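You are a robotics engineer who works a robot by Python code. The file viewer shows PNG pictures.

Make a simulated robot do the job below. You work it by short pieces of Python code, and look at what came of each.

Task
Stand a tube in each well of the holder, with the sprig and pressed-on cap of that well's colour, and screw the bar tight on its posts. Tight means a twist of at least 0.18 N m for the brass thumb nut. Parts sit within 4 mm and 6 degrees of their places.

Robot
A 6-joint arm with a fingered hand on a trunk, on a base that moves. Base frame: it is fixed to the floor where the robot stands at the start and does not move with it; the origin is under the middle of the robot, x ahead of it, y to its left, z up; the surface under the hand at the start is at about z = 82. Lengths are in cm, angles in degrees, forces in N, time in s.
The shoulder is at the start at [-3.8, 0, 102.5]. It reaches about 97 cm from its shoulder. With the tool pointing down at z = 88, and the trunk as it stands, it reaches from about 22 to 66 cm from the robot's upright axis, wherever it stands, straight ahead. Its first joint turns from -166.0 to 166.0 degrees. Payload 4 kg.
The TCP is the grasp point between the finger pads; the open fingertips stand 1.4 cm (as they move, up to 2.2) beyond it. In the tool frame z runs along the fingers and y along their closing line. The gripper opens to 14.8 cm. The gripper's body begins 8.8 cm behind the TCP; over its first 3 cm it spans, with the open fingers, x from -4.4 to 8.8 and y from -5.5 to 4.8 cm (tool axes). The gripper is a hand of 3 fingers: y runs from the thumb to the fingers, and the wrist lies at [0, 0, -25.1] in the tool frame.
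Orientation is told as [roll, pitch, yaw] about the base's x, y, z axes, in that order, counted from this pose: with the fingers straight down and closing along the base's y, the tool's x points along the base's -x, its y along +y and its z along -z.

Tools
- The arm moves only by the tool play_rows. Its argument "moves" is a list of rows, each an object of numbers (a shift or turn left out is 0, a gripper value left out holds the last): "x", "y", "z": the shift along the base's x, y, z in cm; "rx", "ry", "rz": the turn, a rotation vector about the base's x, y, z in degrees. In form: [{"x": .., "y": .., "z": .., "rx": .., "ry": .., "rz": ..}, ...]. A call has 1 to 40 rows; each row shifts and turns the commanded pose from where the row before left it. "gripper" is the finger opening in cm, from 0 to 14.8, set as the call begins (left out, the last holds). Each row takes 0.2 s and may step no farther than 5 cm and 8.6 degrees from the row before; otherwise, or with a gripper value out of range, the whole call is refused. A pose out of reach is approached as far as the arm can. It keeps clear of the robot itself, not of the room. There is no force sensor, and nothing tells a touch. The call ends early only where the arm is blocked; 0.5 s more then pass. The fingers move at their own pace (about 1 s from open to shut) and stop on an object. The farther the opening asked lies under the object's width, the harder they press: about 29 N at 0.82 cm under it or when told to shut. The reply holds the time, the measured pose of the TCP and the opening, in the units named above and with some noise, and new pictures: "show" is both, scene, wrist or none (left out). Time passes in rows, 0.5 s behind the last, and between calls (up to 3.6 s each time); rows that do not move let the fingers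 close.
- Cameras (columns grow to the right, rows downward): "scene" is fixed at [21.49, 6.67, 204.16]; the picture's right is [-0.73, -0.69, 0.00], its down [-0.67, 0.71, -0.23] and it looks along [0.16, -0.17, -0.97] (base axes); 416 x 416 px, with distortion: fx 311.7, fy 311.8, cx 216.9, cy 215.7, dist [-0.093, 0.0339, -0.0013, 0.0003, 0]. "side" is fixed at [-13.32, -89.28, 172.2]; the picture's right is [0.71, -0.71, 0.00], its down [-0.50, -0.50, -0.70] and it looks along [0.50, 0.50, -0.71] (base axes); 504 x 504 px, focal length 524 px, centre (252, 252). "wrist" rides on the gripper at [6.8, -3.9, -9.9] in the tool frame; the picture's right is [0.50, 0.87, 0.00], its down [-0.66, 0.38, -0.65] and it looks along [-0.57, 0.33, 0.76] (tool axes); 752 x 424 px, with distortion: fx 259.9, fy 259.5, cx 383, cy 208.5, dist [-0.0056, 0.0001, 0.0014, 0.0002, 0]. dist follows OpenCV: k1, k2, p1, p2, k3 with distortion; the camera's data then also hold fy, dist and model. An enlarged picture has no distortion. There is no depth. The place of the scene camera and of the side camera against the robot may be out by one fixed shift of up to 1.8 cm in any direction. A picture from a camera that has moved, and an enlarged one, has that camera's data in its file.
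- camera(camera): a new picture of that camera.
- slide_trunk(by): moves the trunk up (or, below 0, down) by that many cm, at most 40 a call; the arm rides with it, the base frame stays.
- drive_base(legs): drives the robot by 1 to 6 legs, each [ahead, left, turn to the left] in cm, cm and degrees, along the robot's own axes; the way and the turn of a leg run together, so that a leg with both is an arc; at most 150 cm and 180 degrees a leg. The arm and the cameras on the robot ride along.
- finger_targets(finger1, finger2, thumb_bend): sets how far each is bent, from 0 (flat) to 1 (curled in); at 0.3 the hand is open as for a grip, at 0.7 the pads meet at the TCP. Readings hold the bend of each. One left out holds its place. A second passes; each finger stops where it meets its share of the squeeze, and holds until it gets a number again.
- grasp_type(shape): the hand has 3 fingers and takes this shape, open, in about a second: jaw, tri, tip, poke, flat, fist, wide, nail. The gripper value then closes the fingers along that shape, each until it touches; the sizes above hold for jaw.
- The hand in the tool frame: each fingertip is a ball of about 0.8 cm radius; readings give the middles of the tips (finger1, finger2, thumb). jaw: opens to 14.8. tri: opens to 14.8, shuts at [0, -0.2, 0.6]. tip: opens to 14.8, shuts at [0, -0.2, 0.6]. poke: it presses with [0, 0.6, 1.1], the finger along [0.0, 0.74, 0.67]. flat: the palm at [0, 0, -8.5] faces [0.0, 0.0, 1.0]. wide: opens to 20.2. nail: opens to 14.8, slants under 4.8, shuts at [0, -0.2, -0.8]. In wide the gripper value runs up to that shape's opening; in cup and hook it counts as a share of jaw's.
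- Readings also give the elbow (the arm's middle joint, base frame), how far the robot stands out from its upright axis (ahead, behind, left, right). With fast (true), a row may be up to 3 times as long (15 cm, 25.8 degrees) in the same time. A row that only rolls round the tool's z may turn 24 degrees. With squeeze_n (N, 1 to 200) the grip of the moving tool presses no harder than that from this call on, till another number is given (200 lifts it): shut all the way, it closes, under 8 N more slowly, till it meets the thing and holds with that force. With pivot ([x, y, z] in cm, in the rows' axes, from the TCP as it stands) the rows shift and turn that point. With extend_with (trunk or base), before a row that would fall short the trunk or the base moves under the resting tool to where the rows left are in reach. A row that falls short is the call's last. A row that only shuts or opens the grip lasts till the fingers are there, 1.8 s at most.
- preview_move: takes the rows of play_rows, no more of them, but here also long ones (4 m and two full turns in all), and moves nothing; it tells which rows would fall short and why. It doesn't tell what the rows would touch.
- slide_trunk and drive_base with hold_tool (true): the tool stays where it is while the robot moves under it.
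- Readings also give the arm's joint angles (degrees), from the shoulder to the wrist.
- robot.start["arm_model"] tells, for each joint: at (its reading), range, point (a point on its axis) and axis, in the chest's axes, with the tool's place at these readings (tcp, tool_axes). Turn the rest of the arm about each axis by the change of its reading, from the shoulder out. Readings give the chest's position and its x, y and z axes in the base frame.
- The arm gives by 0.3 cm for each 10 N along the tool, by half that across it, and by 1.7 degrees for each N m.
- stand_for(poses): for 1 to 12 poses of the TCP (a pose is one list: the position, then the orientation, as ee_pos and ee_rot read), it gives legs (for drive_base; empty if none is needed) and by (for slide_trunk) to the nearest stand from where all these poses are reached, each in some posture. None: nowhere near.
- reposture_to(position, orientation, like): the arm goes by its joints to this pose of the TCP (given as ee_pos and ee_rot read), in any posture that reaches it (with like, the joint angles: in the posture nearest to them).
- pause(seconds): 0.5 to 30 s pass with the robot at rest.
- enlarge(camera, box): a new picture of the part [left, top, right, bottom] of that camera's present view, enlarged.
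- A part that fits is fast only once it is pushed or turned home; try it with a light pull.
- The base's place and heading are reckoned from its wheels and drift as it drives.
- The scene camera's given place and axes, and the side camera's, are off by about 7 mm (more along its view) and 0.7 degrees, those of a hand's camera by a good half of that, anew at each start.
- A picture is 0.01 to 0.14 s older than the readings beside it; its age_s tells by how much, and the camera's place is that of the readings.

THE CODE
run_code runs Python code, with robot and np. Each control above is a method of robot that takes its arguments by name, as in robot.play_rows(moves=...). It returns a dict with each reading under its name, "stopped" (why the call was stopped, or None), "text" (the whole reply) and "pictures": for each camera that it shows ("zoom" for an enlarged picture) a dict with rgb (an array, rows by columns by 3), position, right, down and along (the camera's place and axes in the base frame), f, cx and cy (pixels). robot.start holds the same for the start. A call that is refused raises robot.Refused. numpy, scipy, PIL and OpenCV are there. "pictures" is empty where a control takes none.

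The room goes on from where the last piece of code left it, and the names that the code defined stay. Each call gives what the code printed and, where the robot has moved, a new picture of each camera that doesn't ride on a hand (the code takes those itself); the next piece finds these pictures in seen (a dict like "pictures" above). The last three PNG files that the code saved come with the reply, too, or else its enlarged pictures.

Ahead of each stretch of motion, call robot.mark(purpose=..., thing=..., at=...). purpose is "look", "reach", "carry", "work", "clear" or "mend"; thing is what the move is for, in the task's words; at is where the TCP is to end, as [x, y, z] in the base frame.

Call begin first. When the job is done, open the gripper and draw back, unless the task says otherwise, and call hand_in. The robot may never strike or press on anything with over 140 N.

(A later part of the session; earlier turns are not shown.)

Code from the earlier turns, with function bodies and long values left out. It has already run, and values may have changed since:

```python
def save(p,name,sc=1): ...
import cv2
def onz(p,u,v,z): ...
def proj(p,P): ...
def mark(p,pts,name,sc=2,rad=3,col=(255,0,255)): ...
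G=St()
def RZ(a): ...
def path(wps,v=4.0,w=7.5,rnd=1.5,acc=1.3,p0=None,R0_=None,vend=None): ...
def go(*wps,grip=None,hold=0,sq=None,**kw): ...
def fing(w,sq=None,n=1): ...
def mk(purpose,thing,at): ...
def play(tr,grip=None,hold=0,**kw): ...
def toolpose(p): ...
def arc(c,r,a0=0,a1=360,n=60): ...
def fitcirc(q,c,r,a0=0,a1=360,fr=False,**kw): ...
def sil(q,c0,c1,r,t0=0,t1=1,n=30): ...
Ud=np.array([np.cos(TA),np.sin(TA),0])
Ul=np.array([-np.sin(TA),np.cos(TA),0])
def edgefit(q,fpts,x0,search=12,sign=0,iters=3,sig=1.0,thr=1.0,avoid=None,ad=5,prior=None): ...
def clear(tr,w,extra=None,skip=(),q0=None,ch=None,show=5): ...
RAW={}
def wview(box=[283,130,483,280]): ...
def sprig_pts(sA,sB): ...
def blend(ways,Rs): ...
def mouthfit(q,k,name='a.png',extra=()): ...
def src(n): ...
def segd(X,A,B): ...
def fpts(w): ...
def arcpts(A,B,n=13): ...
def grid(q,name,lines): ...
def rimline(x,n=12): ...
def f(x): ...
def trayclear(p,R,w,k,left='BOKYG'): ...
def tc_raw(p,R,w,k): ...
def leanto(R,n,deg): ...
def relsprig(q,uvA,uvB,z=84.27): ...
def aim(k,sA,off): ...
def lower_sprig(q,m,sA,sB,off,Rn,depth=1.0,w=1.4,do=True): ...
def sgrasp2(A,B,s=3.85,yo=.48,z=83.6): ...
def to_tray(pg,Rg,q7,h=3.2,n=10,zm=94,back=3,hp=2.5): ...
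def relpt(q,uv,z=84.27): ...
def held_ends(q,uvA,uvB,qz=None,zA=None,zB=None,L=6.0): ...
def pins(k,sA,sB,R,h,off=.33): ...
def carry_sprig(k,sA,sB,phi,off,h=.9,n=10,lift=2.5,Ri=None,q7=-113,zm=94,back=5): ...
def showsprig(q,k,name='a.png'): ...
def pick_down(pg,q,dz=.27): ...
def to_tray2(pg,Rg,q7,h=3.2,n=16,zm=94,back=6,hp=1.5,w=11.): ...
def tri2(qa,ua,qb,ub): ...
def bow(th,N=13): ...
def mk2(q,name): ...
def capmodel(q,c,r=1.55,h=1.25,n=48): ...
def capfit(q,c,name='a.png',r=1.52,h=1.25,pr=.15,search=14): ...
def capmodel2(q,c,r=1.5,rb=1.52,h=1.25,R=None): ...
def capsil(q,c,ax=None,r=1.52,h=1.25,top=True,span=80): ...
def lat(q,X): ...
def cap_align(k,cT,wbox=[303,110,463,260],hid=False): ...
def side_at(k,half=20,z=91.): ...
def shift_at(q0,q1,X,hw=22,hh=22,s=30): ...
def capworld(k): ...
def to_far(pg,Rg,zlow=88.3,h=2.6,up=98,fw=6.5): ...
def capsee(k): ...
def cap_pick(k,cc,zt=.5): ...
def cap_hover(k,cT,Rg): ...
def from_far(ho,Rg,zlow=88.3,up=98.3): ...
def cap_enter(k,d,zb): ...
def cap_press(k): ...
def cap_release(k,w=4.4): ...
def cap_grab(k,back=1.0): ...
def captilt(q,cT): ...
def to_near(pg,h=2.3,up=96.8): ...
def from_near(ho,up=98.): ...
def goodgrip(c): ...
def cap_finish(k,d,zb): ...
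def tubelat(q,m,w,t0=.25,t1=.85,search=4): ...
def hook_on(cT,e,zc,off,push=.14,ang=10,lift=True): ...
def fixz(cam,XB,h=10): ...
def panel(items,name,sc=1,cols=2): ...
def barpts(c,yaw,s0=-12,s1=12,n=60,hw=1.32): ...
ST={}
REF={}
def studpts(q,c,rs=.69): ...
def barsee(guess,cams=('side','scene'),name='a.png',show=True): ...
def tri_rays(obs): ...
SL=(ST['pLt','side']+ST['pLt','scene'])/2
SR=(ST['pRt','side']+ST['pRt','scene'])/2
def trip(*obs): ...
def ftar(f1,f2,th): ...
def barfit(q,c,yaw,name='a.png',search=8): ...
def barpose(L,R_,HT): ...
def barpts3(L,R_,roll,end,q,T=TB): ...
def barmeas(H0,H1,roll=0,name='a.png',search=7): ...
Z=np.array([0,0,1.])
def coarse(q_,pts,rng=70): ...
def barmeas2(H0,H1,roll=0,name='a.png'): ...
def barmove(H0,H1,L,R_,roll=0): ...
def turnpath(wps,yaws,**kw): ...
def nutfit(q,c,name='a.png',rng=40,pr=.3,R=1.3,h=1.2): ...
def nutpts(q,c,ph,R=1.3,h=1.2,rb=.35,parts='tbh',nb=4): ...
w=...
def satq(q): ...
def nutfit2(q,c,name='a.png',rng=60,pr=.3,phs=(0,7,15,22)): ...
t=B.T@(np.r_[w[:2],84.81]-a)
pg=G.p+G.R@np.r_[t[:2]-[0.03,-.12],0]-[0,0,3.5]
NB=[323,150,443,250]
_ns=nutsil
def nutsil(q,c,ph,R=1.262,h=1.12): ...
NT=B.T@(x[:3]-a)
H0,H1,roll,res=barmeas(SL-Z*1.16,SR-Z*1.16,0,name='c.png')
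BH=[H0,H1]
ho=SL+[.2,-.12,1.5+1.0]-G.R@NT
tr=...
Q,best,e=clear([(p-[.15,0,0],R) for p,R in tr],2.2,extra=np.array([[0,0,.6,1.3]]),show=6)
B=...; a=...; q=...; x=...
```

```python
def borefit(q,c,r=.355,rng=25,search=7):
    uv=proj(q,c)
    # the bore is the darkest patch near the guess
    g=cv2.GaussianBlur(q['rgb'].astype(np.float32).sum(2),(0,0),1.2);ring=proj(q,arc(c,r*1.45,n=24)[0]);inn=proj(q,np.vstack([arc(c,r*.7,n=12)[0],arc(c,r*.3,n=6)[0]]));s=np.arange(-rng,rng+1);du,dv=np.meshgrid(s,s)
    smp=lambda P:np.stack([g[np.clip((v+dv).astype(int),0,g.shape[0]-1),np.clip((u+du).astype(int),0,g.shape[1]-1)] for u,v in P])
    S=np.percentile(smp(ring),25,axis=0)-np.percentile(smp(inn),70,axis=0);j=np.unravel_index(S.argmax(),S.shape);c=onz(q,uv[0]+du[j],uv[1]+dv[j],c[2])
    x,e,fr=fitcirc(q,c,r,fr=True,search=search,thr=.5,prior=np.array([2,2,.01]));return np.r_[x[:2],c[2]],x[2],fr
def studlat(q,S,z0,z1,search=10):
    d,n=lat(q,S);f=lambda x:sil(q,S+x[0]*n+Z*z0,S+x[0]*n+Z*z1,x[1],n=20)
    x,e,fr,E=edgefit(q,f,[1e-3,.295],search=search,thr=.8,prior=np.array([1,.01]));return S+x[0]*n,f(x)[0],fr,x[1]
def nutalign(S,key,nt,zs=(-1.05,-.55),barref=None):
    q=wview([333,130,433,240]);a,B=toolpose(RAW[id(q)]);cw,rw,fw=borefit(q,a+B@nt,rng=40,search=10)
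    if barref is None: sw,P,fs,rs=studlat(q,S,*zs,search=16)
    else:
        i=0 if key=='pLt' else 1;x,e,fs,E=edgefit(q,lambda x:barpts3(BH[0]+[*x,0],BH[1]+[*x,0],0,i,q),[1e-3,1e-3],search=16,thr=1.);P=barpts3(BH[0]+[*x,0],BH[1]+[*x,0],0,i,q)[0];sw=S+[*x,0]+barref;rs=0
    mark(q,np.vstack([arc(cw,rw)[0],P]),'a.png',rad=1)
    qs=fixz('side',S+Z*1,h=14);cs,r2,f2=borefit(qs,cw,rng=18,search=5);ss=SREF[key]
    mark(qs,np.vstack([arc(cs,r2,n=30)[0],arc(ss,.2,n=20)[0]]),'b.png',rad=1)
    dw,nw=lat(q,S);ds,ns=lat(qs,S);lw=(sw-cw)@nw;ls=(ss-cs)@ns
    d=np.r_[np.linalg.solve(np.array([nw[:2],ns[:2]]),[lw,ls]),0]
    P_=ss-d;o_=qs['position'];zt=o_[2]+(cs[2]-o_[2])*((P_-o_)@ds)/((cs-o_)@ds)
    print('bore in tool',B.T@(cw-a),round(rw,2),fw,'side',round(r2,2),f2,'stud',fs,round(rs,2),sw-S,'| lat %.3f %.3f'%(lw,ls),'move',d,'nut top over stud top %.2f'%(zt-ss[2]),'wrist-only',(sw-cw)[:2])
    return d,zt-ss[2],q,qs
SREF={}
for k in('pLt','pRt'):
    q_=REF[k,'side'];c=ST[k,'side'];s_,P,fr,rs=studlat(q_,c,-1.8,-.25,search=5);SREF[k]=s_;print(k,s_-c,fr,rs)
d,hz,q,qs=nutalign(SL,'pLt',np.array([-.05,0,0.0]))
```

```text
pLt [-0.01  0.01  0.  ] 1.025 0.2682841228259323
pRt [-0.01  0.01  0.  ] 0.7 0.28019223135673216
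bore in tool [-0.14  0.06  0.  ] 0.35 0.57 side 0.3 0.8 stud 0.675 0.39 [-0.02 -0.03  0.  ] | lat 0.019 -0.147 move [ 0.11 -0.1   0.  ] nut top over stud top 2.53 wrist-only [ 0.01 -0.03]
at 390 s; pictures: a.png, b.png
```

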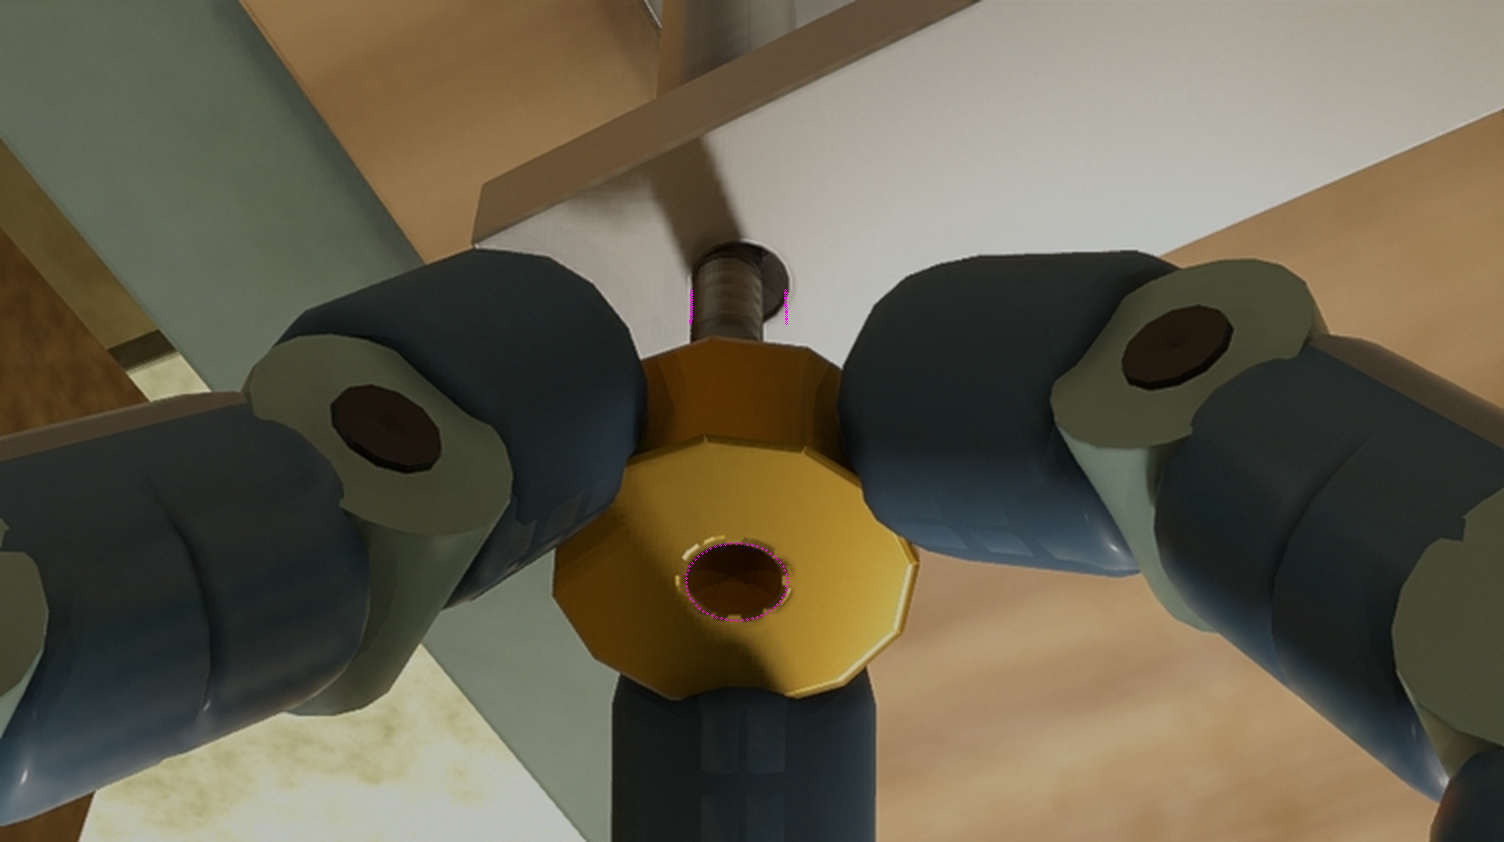

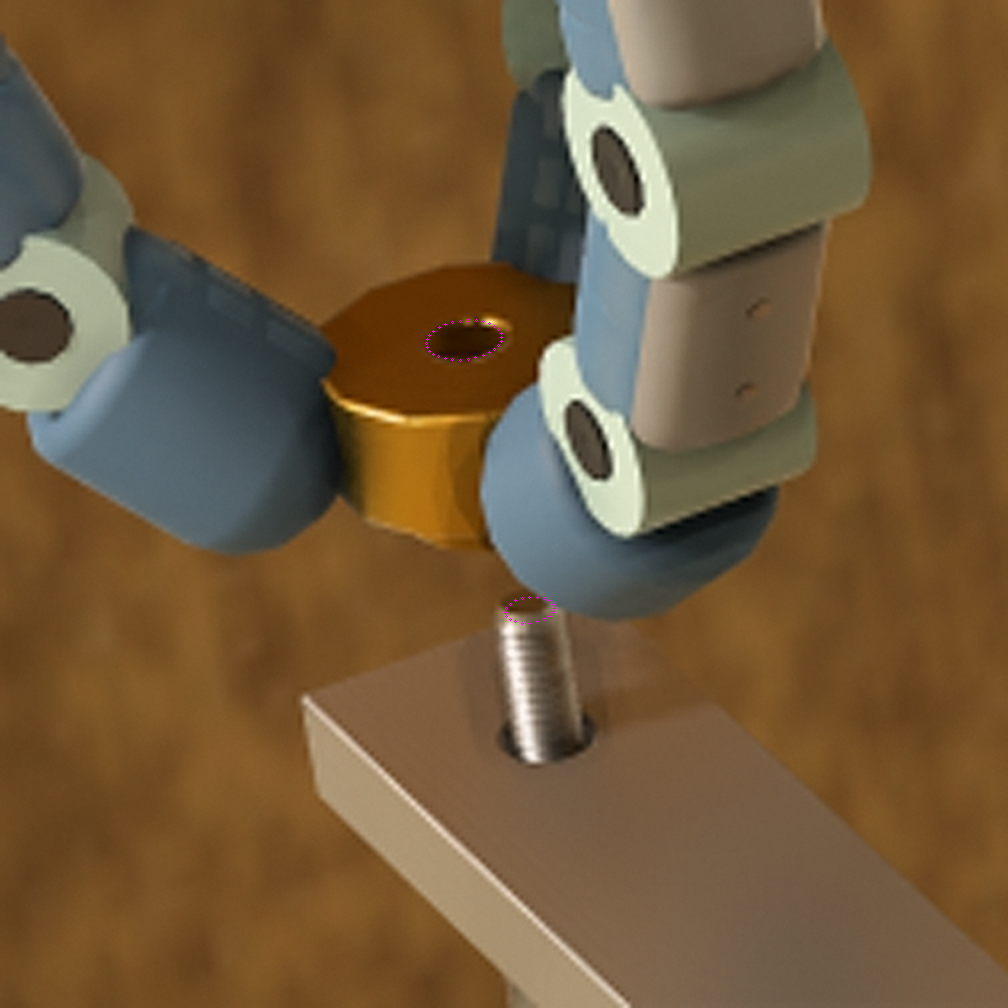

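```python
dw,nw=lat(q,SL);ds,ns=lat(qs,SL)
x,e,fs,E=edgefit(q,lambda x:barpts3(BH[0]+[*x,0],BH[1]+[*x,0],0,0,q),[1e-3,1e-3],search=16,thr=1.);print('bar fit',x,e,fs,'lateral',np.r_[x,0]@nw)
sw=onz(q,727.5/2,305/2,SL[2]-.85);print('stud lateral',(sw-SL)@nw)
BREF=((sw-SL)@nw-np.r_[x,0]@nw)*nw
d=np.r_[np.linalg.solve(np.array([nw[:2],ns[:2]]),[-.075,-.125]),0];print(d,BREF)
pn=G.p+d-Z*(hz-1.68)
play(path([(pn+Z*.4,None,.4),(pn,None,.3)],rnd=.15))
d,hz,q,qs=nutalign(SL,'pLt',np.array([-.14,.06,0.0]),barref=BREF)
```

```text
bar fit [0.07 0.03] 0.5305721900220003 0.375 lateral -0.06463436952416994
stud lateral -0.058207047068165436
[ 0.14 -0.01  0.  ] [-0.   -0.01  0.  ]
t 391.4 pos [51.21, 17.27, 97.41] err [-0.05  0.06  0.15] [-0.43  0.47 -0.2 ] w 2.05 q [-34.7, 21.0, 0.0, 83.8, -6.7, 66.9, -166.5]  
bore in tool [-0.15  0.06 -0.  ] 0.35 0.58 side 0.3 0.87 stud 0.1875 0 [-0.12 -0.15  0.  ] | lat 0.202 0.047 move [-0.14 -0.15  0.  ] nut top over stud top 1.63 wrist-only [-0.36  0.02]
at 391 s; pictures: scene, side, a.png, b.png
```

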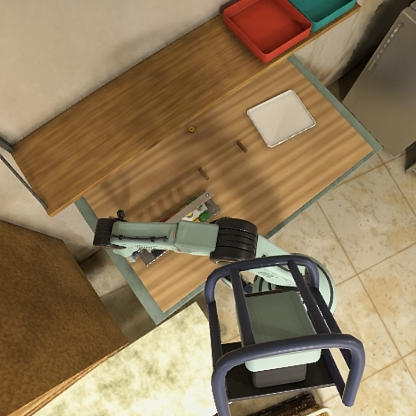

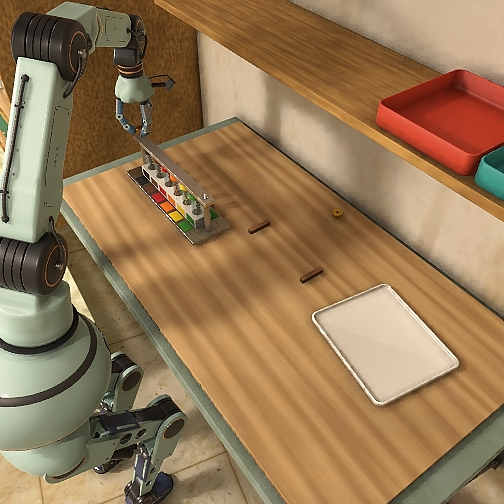

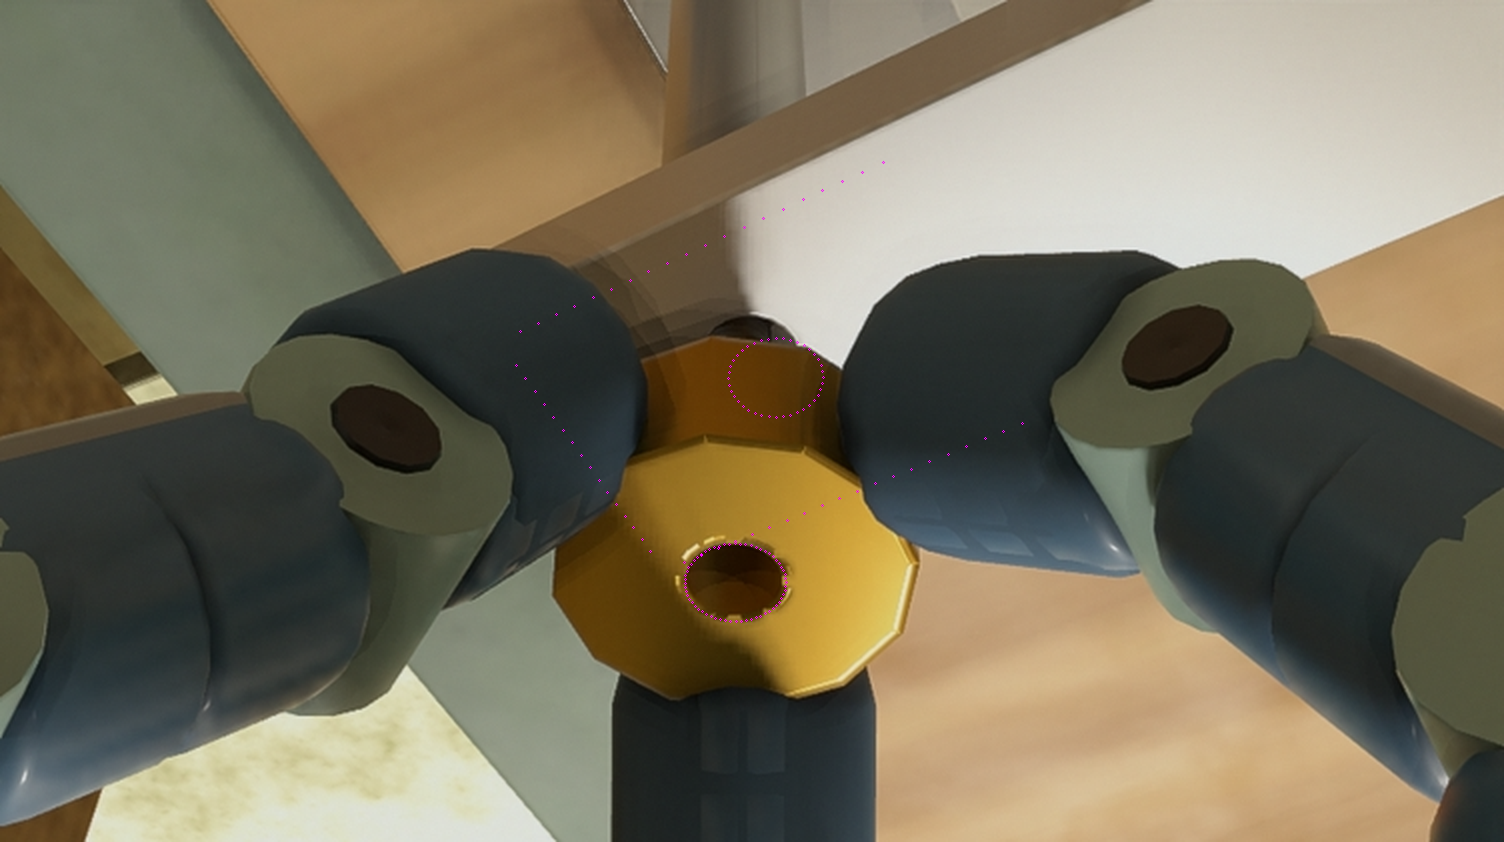

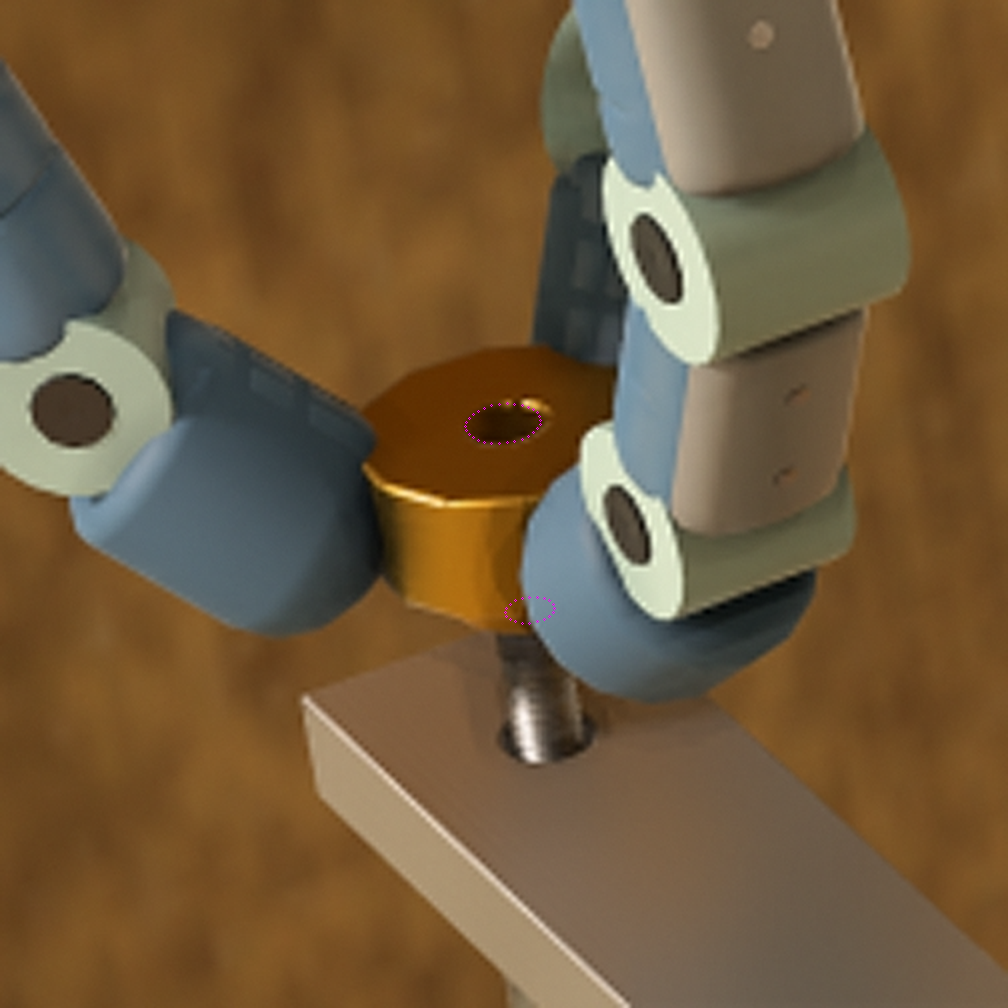

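```python
d=np.r_[np.linalg.solve(np.array([nw[:2],ns[:2]]),[.04,.07]),0];print(d)
p_=G.p.copy()
play([(p_+d*.9-Z*.03,G.R),(p_+d*.9-Z*.2,G.R),(p_+d*.9-Z*.48,G.R)]);print(G.r['fingertips'])
def nutlook(S,key,nt=np.array([-.14,.06,0.]),names=('a.png','b.png')):
    q=wview([333,130,433,240]);a,B=toolpose(RAW[id(q)]);cw,rw,fw=borefit(q,a+B@nt,rng=40,search=10);mark(q,arc(cw,rw)[0],names[0],sc=1,rad=1)
    qs=fixz('side',S+Z*1,h=14);ss=SREF[key];cs,r2,f2=borefit(qs,np.r_[ss[:2],cw[2]-.1],rng=22,search=5);ds,ns=lat(qs,S)
    mark(qs,np.vstack([arc(cs,r2,n=30)[0],arc(ss,.2,n=20)[0]]),names[1],rad=1)
    o_=qs['position'];zt=o_[2]+(cs[2]-o_[2])*((ss-o_)@ds)/((cs-o_)@ds)
    print('bore in tool',B.T@(cw-a),fw,'side',round(r2,2),f2,'lat %.3f'%((ss-cs)@ns),'nut top over stud top %.2f'%(zt-ss[2]),'pic z %.2f'%a[2]);return zt-ss[2],q,qs
hz,q,qs=nutlook(SL,'pLt')
```

```text
[-0.08  0.01  0.  ]
t 392.5 pos [51.31, 17.38, 96.89] err [0.12 0.17 0.11] [-0.43  0.47 -0.2 ] w 2.02 q [-34.8, 21.3, 0.0, 84.3, -6.8, 66.1, -166.3]  
[[1.45, 0.92, 0.46], [-1.66, 0.99, 0.57], [0.04, -1.6, 0.43]]
bore in tool [-0.1   0.08  0.  ] 0.63 side 0.31 0.87 lat -0.060 nut top over stud top 1.22 pic z 97.08
at 392 s; pictures: scene, side, a.png, b.png
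```

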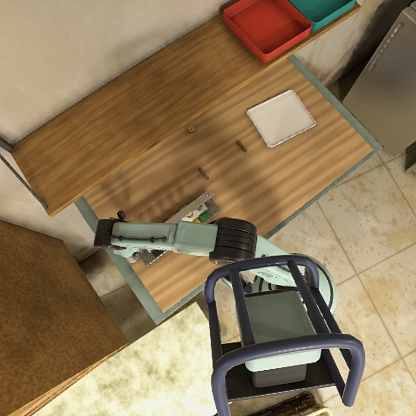

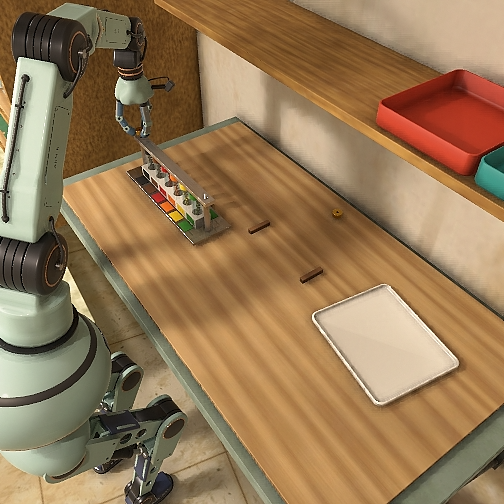

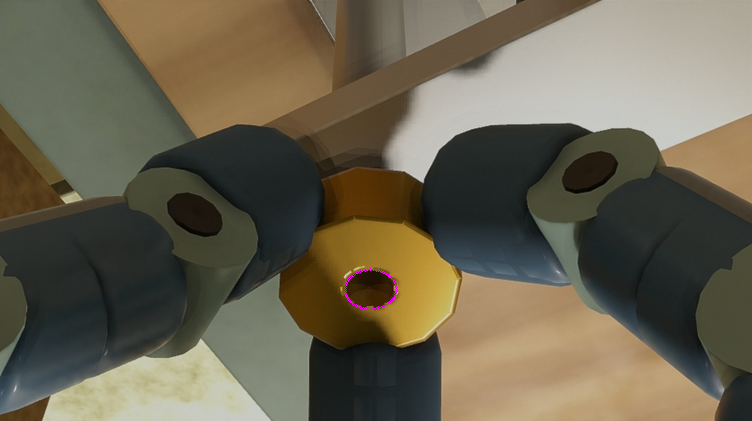

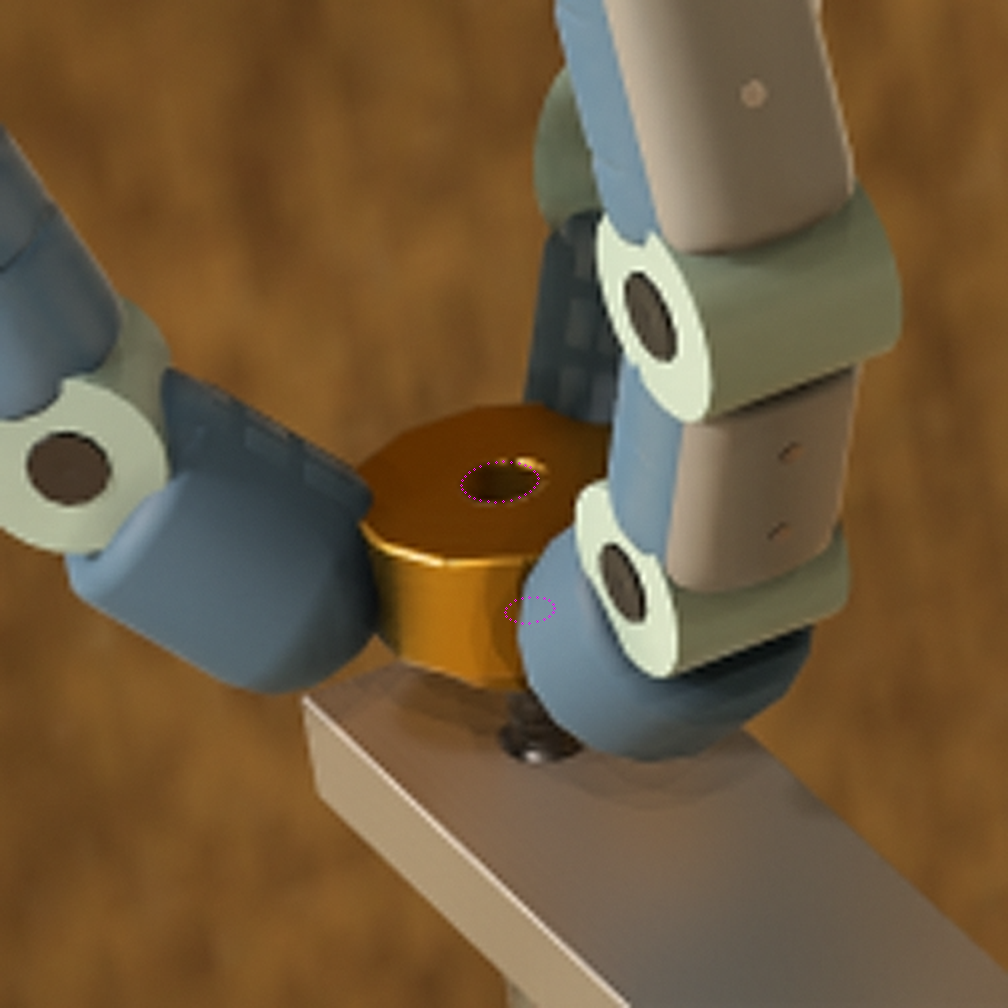

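```python
def screw(deg,dz,nt,step=20,shift=np.zeros(3),**kw):
    "turn clockwise by deg about the nut's axis, sinking dz"
    c=G.p+G.R@np.r_[nt[:2],0];R_=G.R.copy();n=int(np.ceil(abs(deg)/step))
    w=np.ones(n+2 if n>3 else n)
    if n>3: w[0]=w[-1]=.35;w[1]=w[-2]=.75
    t=np.cumsum(w)/w.sum();tr=[]
    for s in t:
        R=RZ(-deg*s)@R_;tr.append((c+shift*s-Z*dz*s-R@np.r_[nt[:2],0],R))
    return play(tr,fast=True,**kw)
NT=np.array([-.07,.06,0])
mk('work','brass thumb nut',G.p-Z*.9)
screw(120,.3,NT);print(G.r['fingertips'])
hz,q,qs=nutlook(SL,'pLt')
```

```text
t 394.6 pos [50.9, 17.3, 96.48] err [-0.13  0.1   0.  ] [ 0.4  -0.04 -0.6 ] w 1.98 q [-34.7, 20.7, 0.0, 85.8, -6.5, 64.4, -46.1]  
[[1.45, 0.92, 0.46], [-1.66, 0.99, 0.57], [0.04, -1.6, 0.43]]
bore in tool [-0.07  0.08  0.  ] 0.77 side 0.34 0.43 lat -0.155 nut top over stud top 0.51 pic z 96.62
at 395 s; pictures: scene, side, a.png, b.png
```

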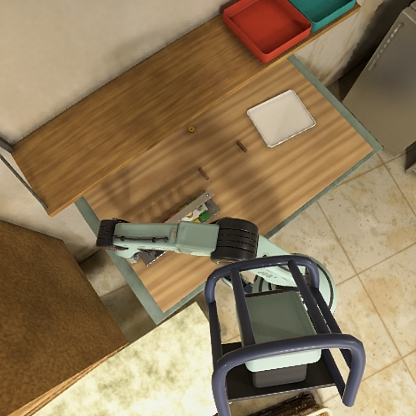

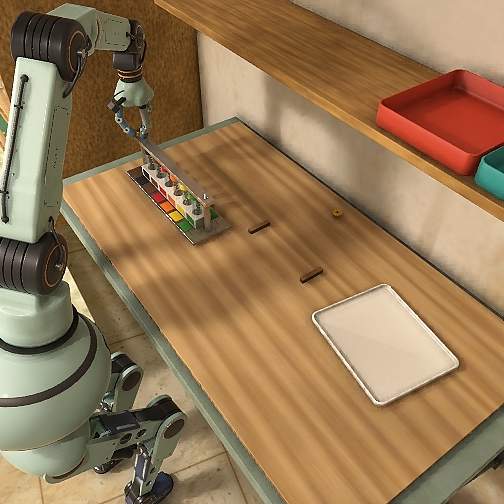

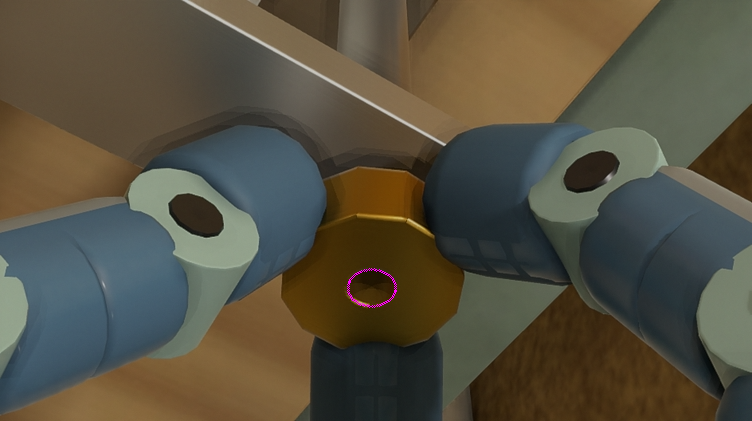

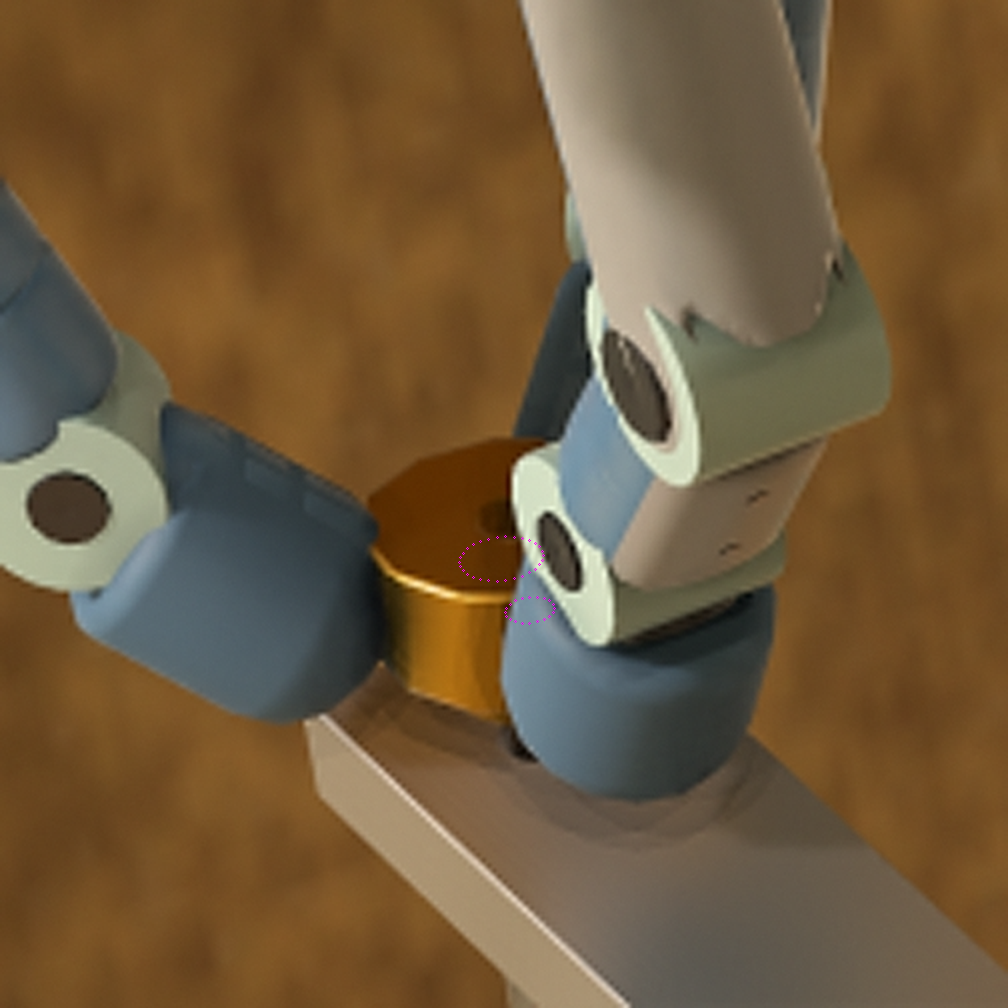

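```python
qs_prev=qs
screw(120,.3,NT);print(G.r['fingertips'])
def nutside(S,key,zg,name='b.png'):
    qs=fixz('side',S+Z*1,h=14);ss=SREF[key];best=None
    for z0 in np.arange(zg-.3,zg+.31,.1):
        for ph in(0,10,20):
            x,e,fr,E=edgefit(qs,lambda x:nutpts(qs,ss+Z*x[0],x[1],1.27,1.12,parts='tb'),[z0,ph+.1],search=5,thr=1.,iters=2)
            if best is None or fr>best[2]: best=(x,e,fr)
    x,e,fr=best;mark(qs,nutpts(qs,ss+Z*x[0],x[1],1.27,1.12)[0],name,rad=1);print('nut top over stud top %.2f phase %.1f fit %.2f'%(x[0],x[1]%30,fr));return x[0],qs
hz,qs=nutside(SL,'pLt',.6)
q=wview([333,130,433,240]);save(q['rgb'],'a.png',1)
```

```text
t 396.7 pos [50.97, 17.5, 96.42] err [-0.13  0.15  0.24] [-0.24 -0.32 -0.5 ] w 2.04 q [-35.1, 21.2, 0.0, 85.5, -7.3, 64.5, 74.4]  
[[1.52, 0.7, 0.51], [-1.47, 1.09, 0.45], [-0.01, -1.71, 0.47]]
nut top over stud top 0.74 phase 7.9 fit 0.44
at 397 s; pictures: scene, side, b.png, a.png
```

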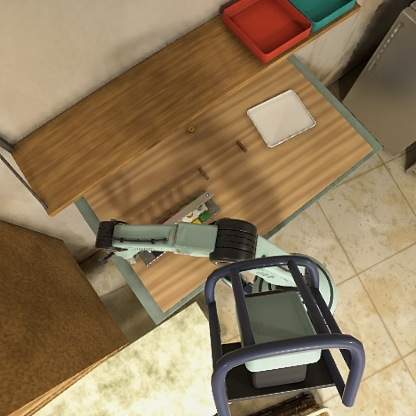

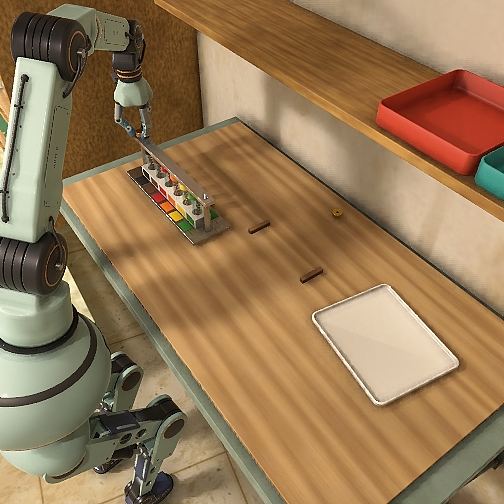

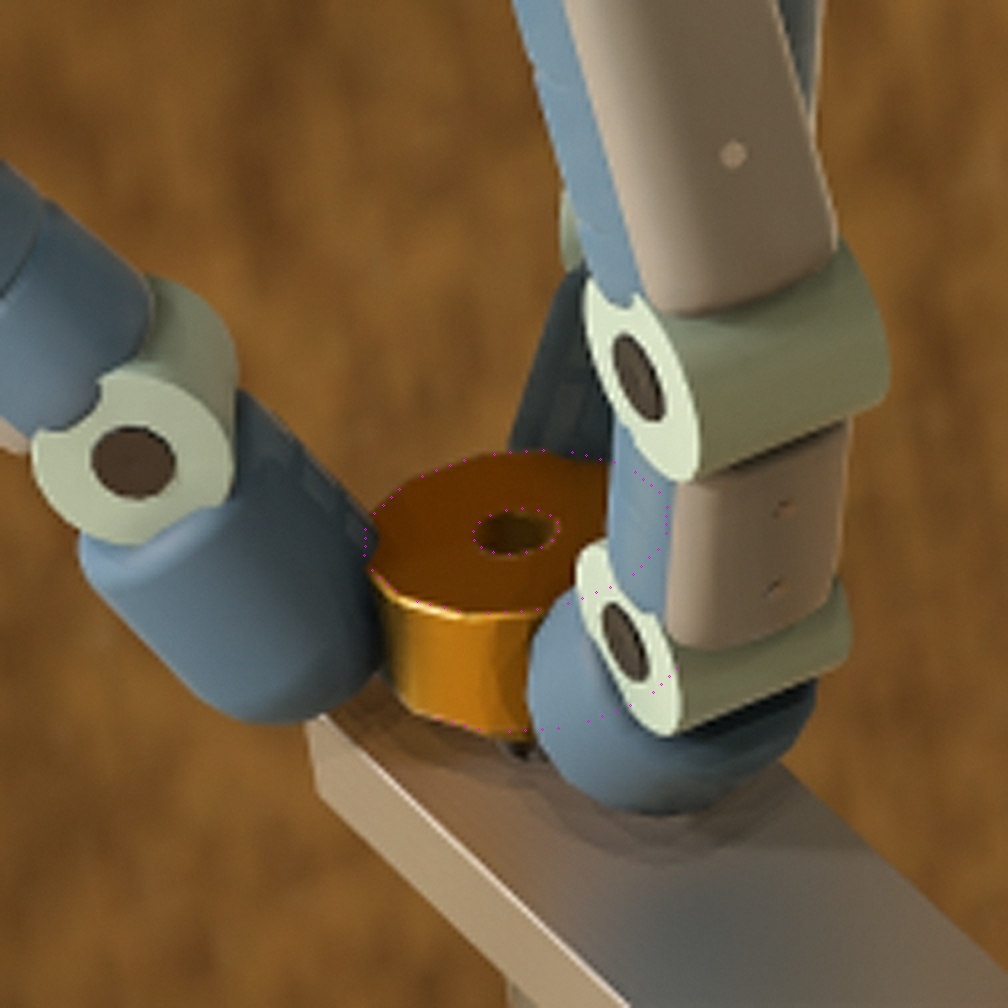

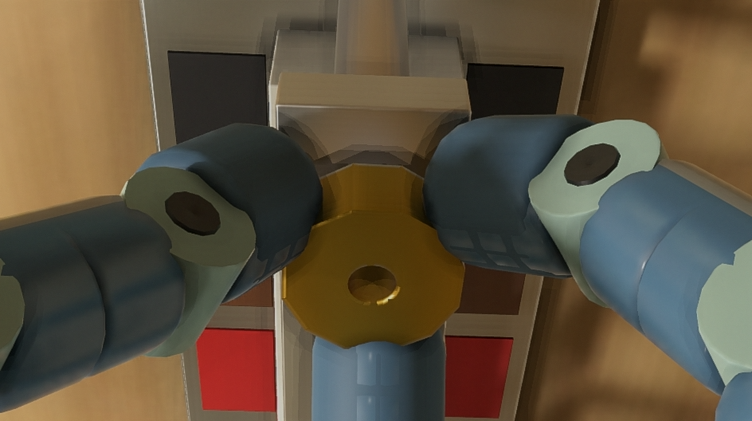

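```python
qs_prev=qs
screw(93,.03,NT);print(G.r['fingertips'],G.r["joints allow a turn about the tool's z of"])
hz,qs=nutside(SL,'pLt',.7)
q=wview([333,130,433,240]);save(q['rgb'],'a.png',1)
```

```text
t 398.6 pos [51.22, 17.37, 96.35] err [0.02 0.11 0.2 ] [ 0.06  0.08 -0.2 ] w 2.0 q [-34.8, 21.3, 0.0, 85.3, -6.8, 64.7, 166.7]  
[[1.43, 0.92, 0.53], [-1.68, 0.87, 0.54], [-0.1, -1.76, 0.57]] [0.0, -340.0]
nut top over stud top 0.71 phase 27.5 fit 0.53
at 399 s; pictures: scene, side, b.png, a.png
```

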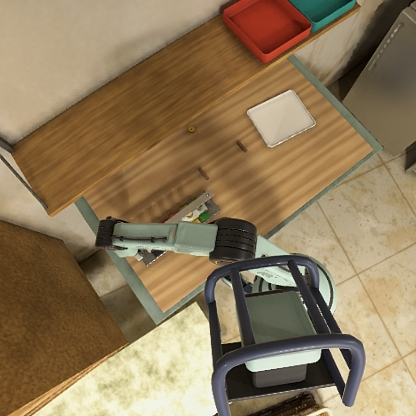

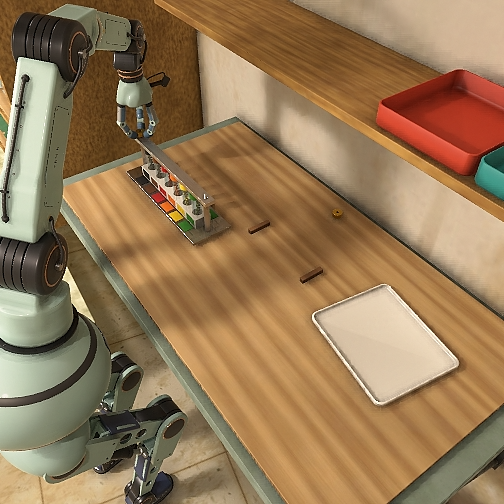

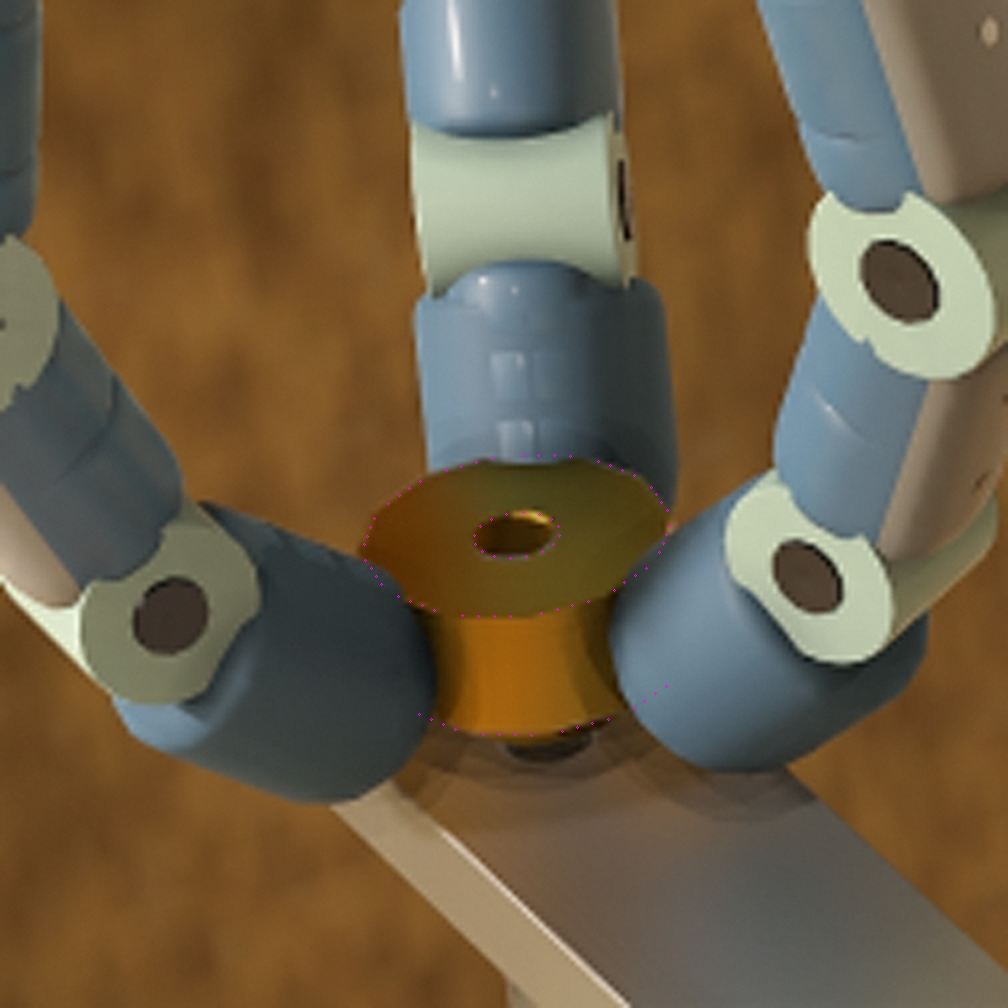

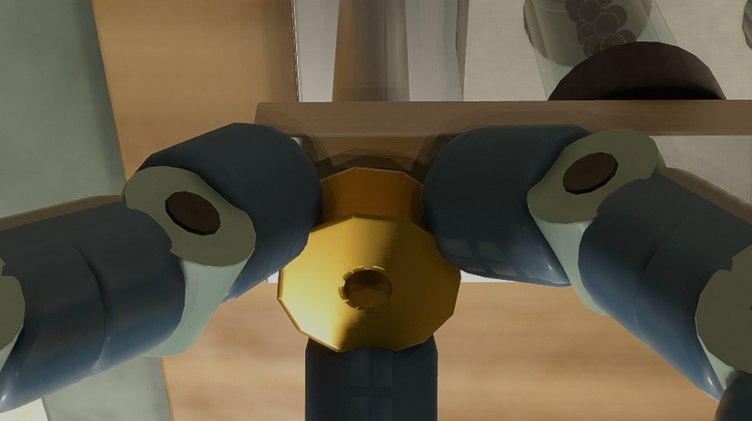

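```python
def turnrows(c,R_,deg,dz,nt,step,shift=np.zeros(3)):
    n=int(np.ceil(abs(deg)/step));w=np.ones(n+2 if n>3 else n)
    if n>3: w[0]=w[-1]=.35;w[1]=w[-2]=.75
    t=np.cumsum(w)/w.sum();tr=[]
    for s in t:
        R=RZ(-deg*s)@R_;tr.append((c+shift*s-Z*dz*s-R@np.r_[nt[:2],0],R))
    return tr
def windback(deg,zc,nt,w=3.8,shift=np.zeros(3)):
    c=G.p+G.R@np.r_[nt[:2],0]
    play([(G.p,G.R)]+turnrows(c,G.R,-deg,G.p[2]-zc,nt,24.5,shift),grip=w,fast=True)
def stroke(deg,dz,nt,sq=15,step=22):
    c=G.p+G.R@np.r_[nt[:2],0]
    play([(G.p,G.R)]+turnrows(c,G.R,deg,dz,nt,step),grip=0,squeeze_n=sq,fast=True)
NT=np.array([-.05,.03,0])
windback(333,96.40,NT);print(G.r['fingertips'])
hz,qs=nutside(SL,'pLt',.7)
q=wview(NB);a,B=toolpose(RAW[id(q)]);x=nutfit2(q,np.r_[a[:2],SL[2]+hz],'a.png');print('in tool',B.T@(x[:3]-a),a-G.p)
```

```text
t 403.0 pos [51.03, 17.37, 96.44] err [-0.16  0.14  0.04] [-0.3   0.19 -0.4 ] w 3.84 q [-34.9, 21.3, 0.0, 85.0, -7.0, 65.3, -166.1]  
[[2.41, 1.33, 0.59], [-2.25, 1.39, 0.61], [-0.04, -2.61, 0.68]]
nut top over stud top 0.71 phase 0.7 fit 0.69
nut [50.92 17.28 96.37 -0.59] 0.3 0.76
in tool [-0.11  0.01  0.16] [-0.21 -0.04  0.13]
at 403 s; pictures: scene, side, b.png, a.png
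```

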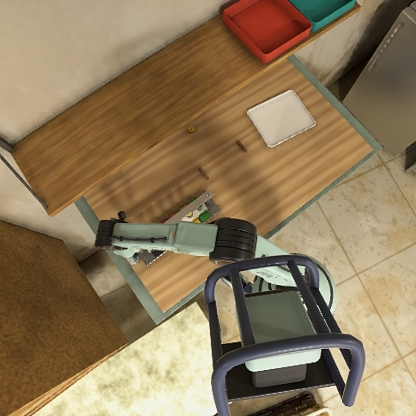

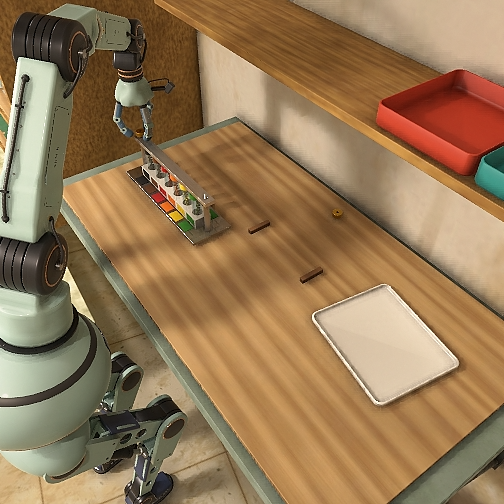

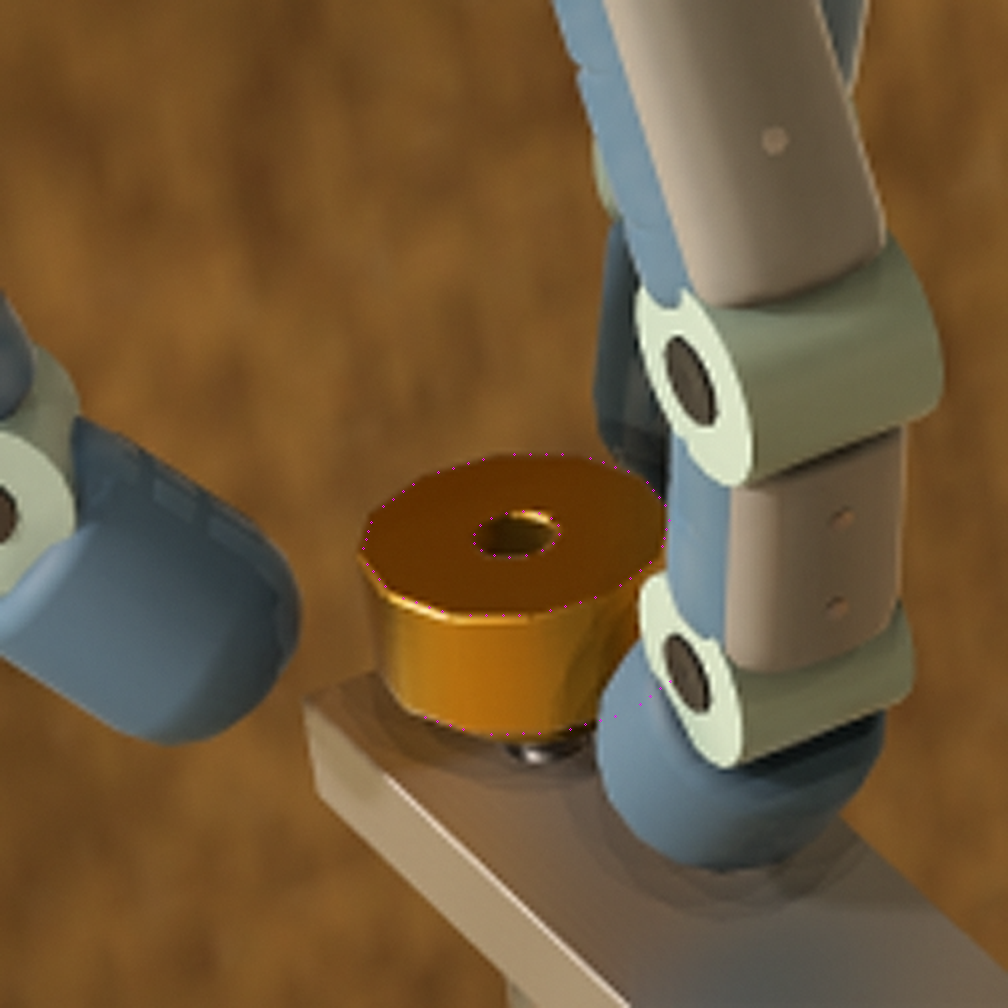

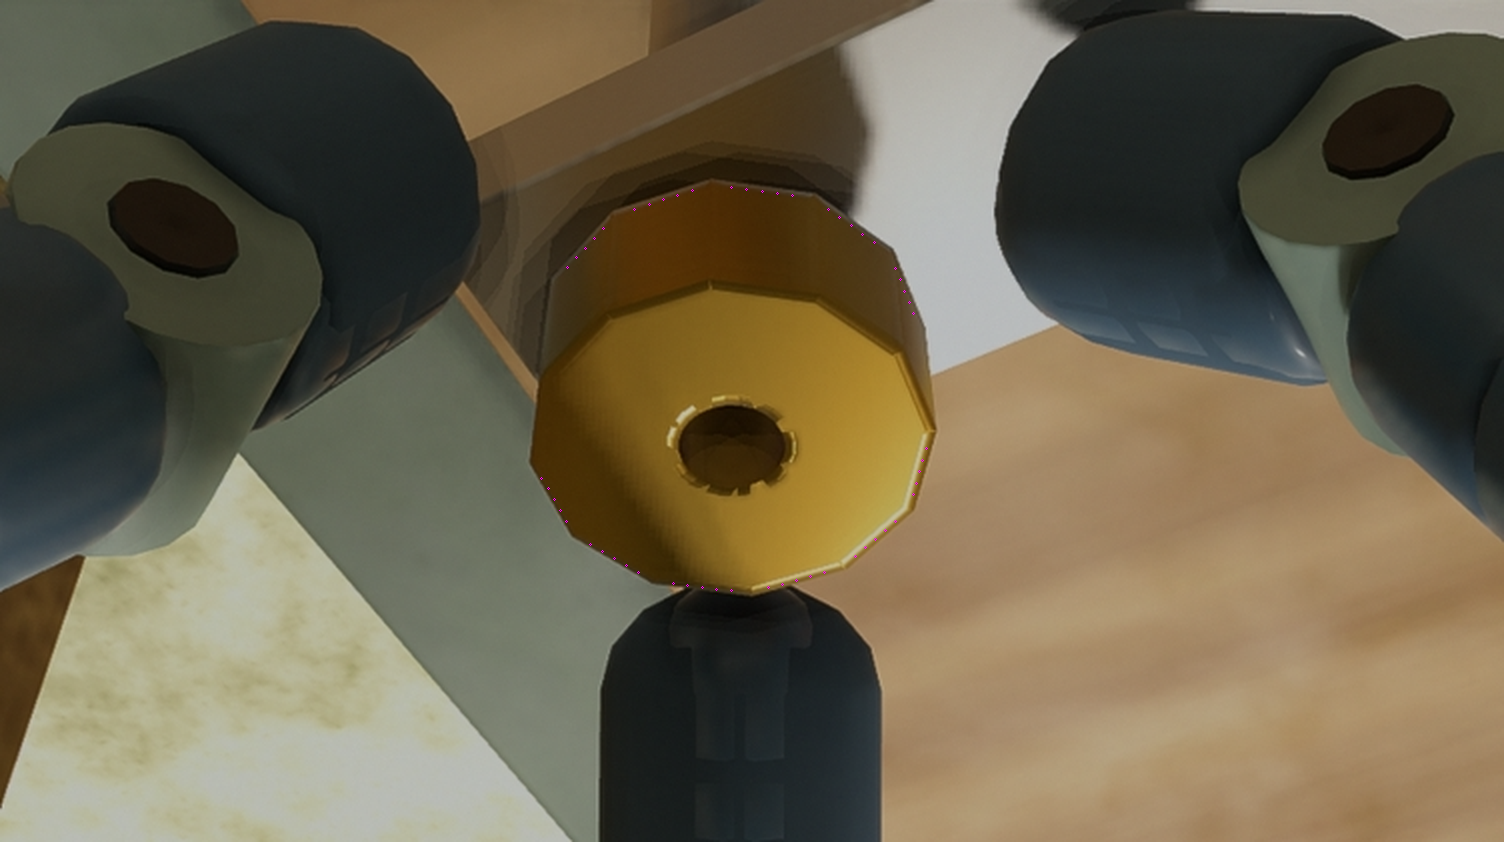

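```python
stroke(333,.15,NT);print(G.r['fingertips'])
hz,qs=nutside(SL,'pLt',.6)
q=wview(NB);save(q['rgb'],'a.png',1)
```

```text
t 408.1 pos [51.23, 17.32, 96.33] err [0.03 0.06 0.08] [-0.27 -0.17 -0.5 ] w 2.05 q [-34.9, 21.2, 0.0, 85.4, -7.2, 64.7, 167.3]  
[[1.35, 0.77, 0.52], [-1.76, 0.71, 0.58], [0.05, -1.82, 0.61]]
nut top over stud top 0.61 phase 22.4 fit 0.66
at 408 s; pictures: scene, side, b.png, a.png
```

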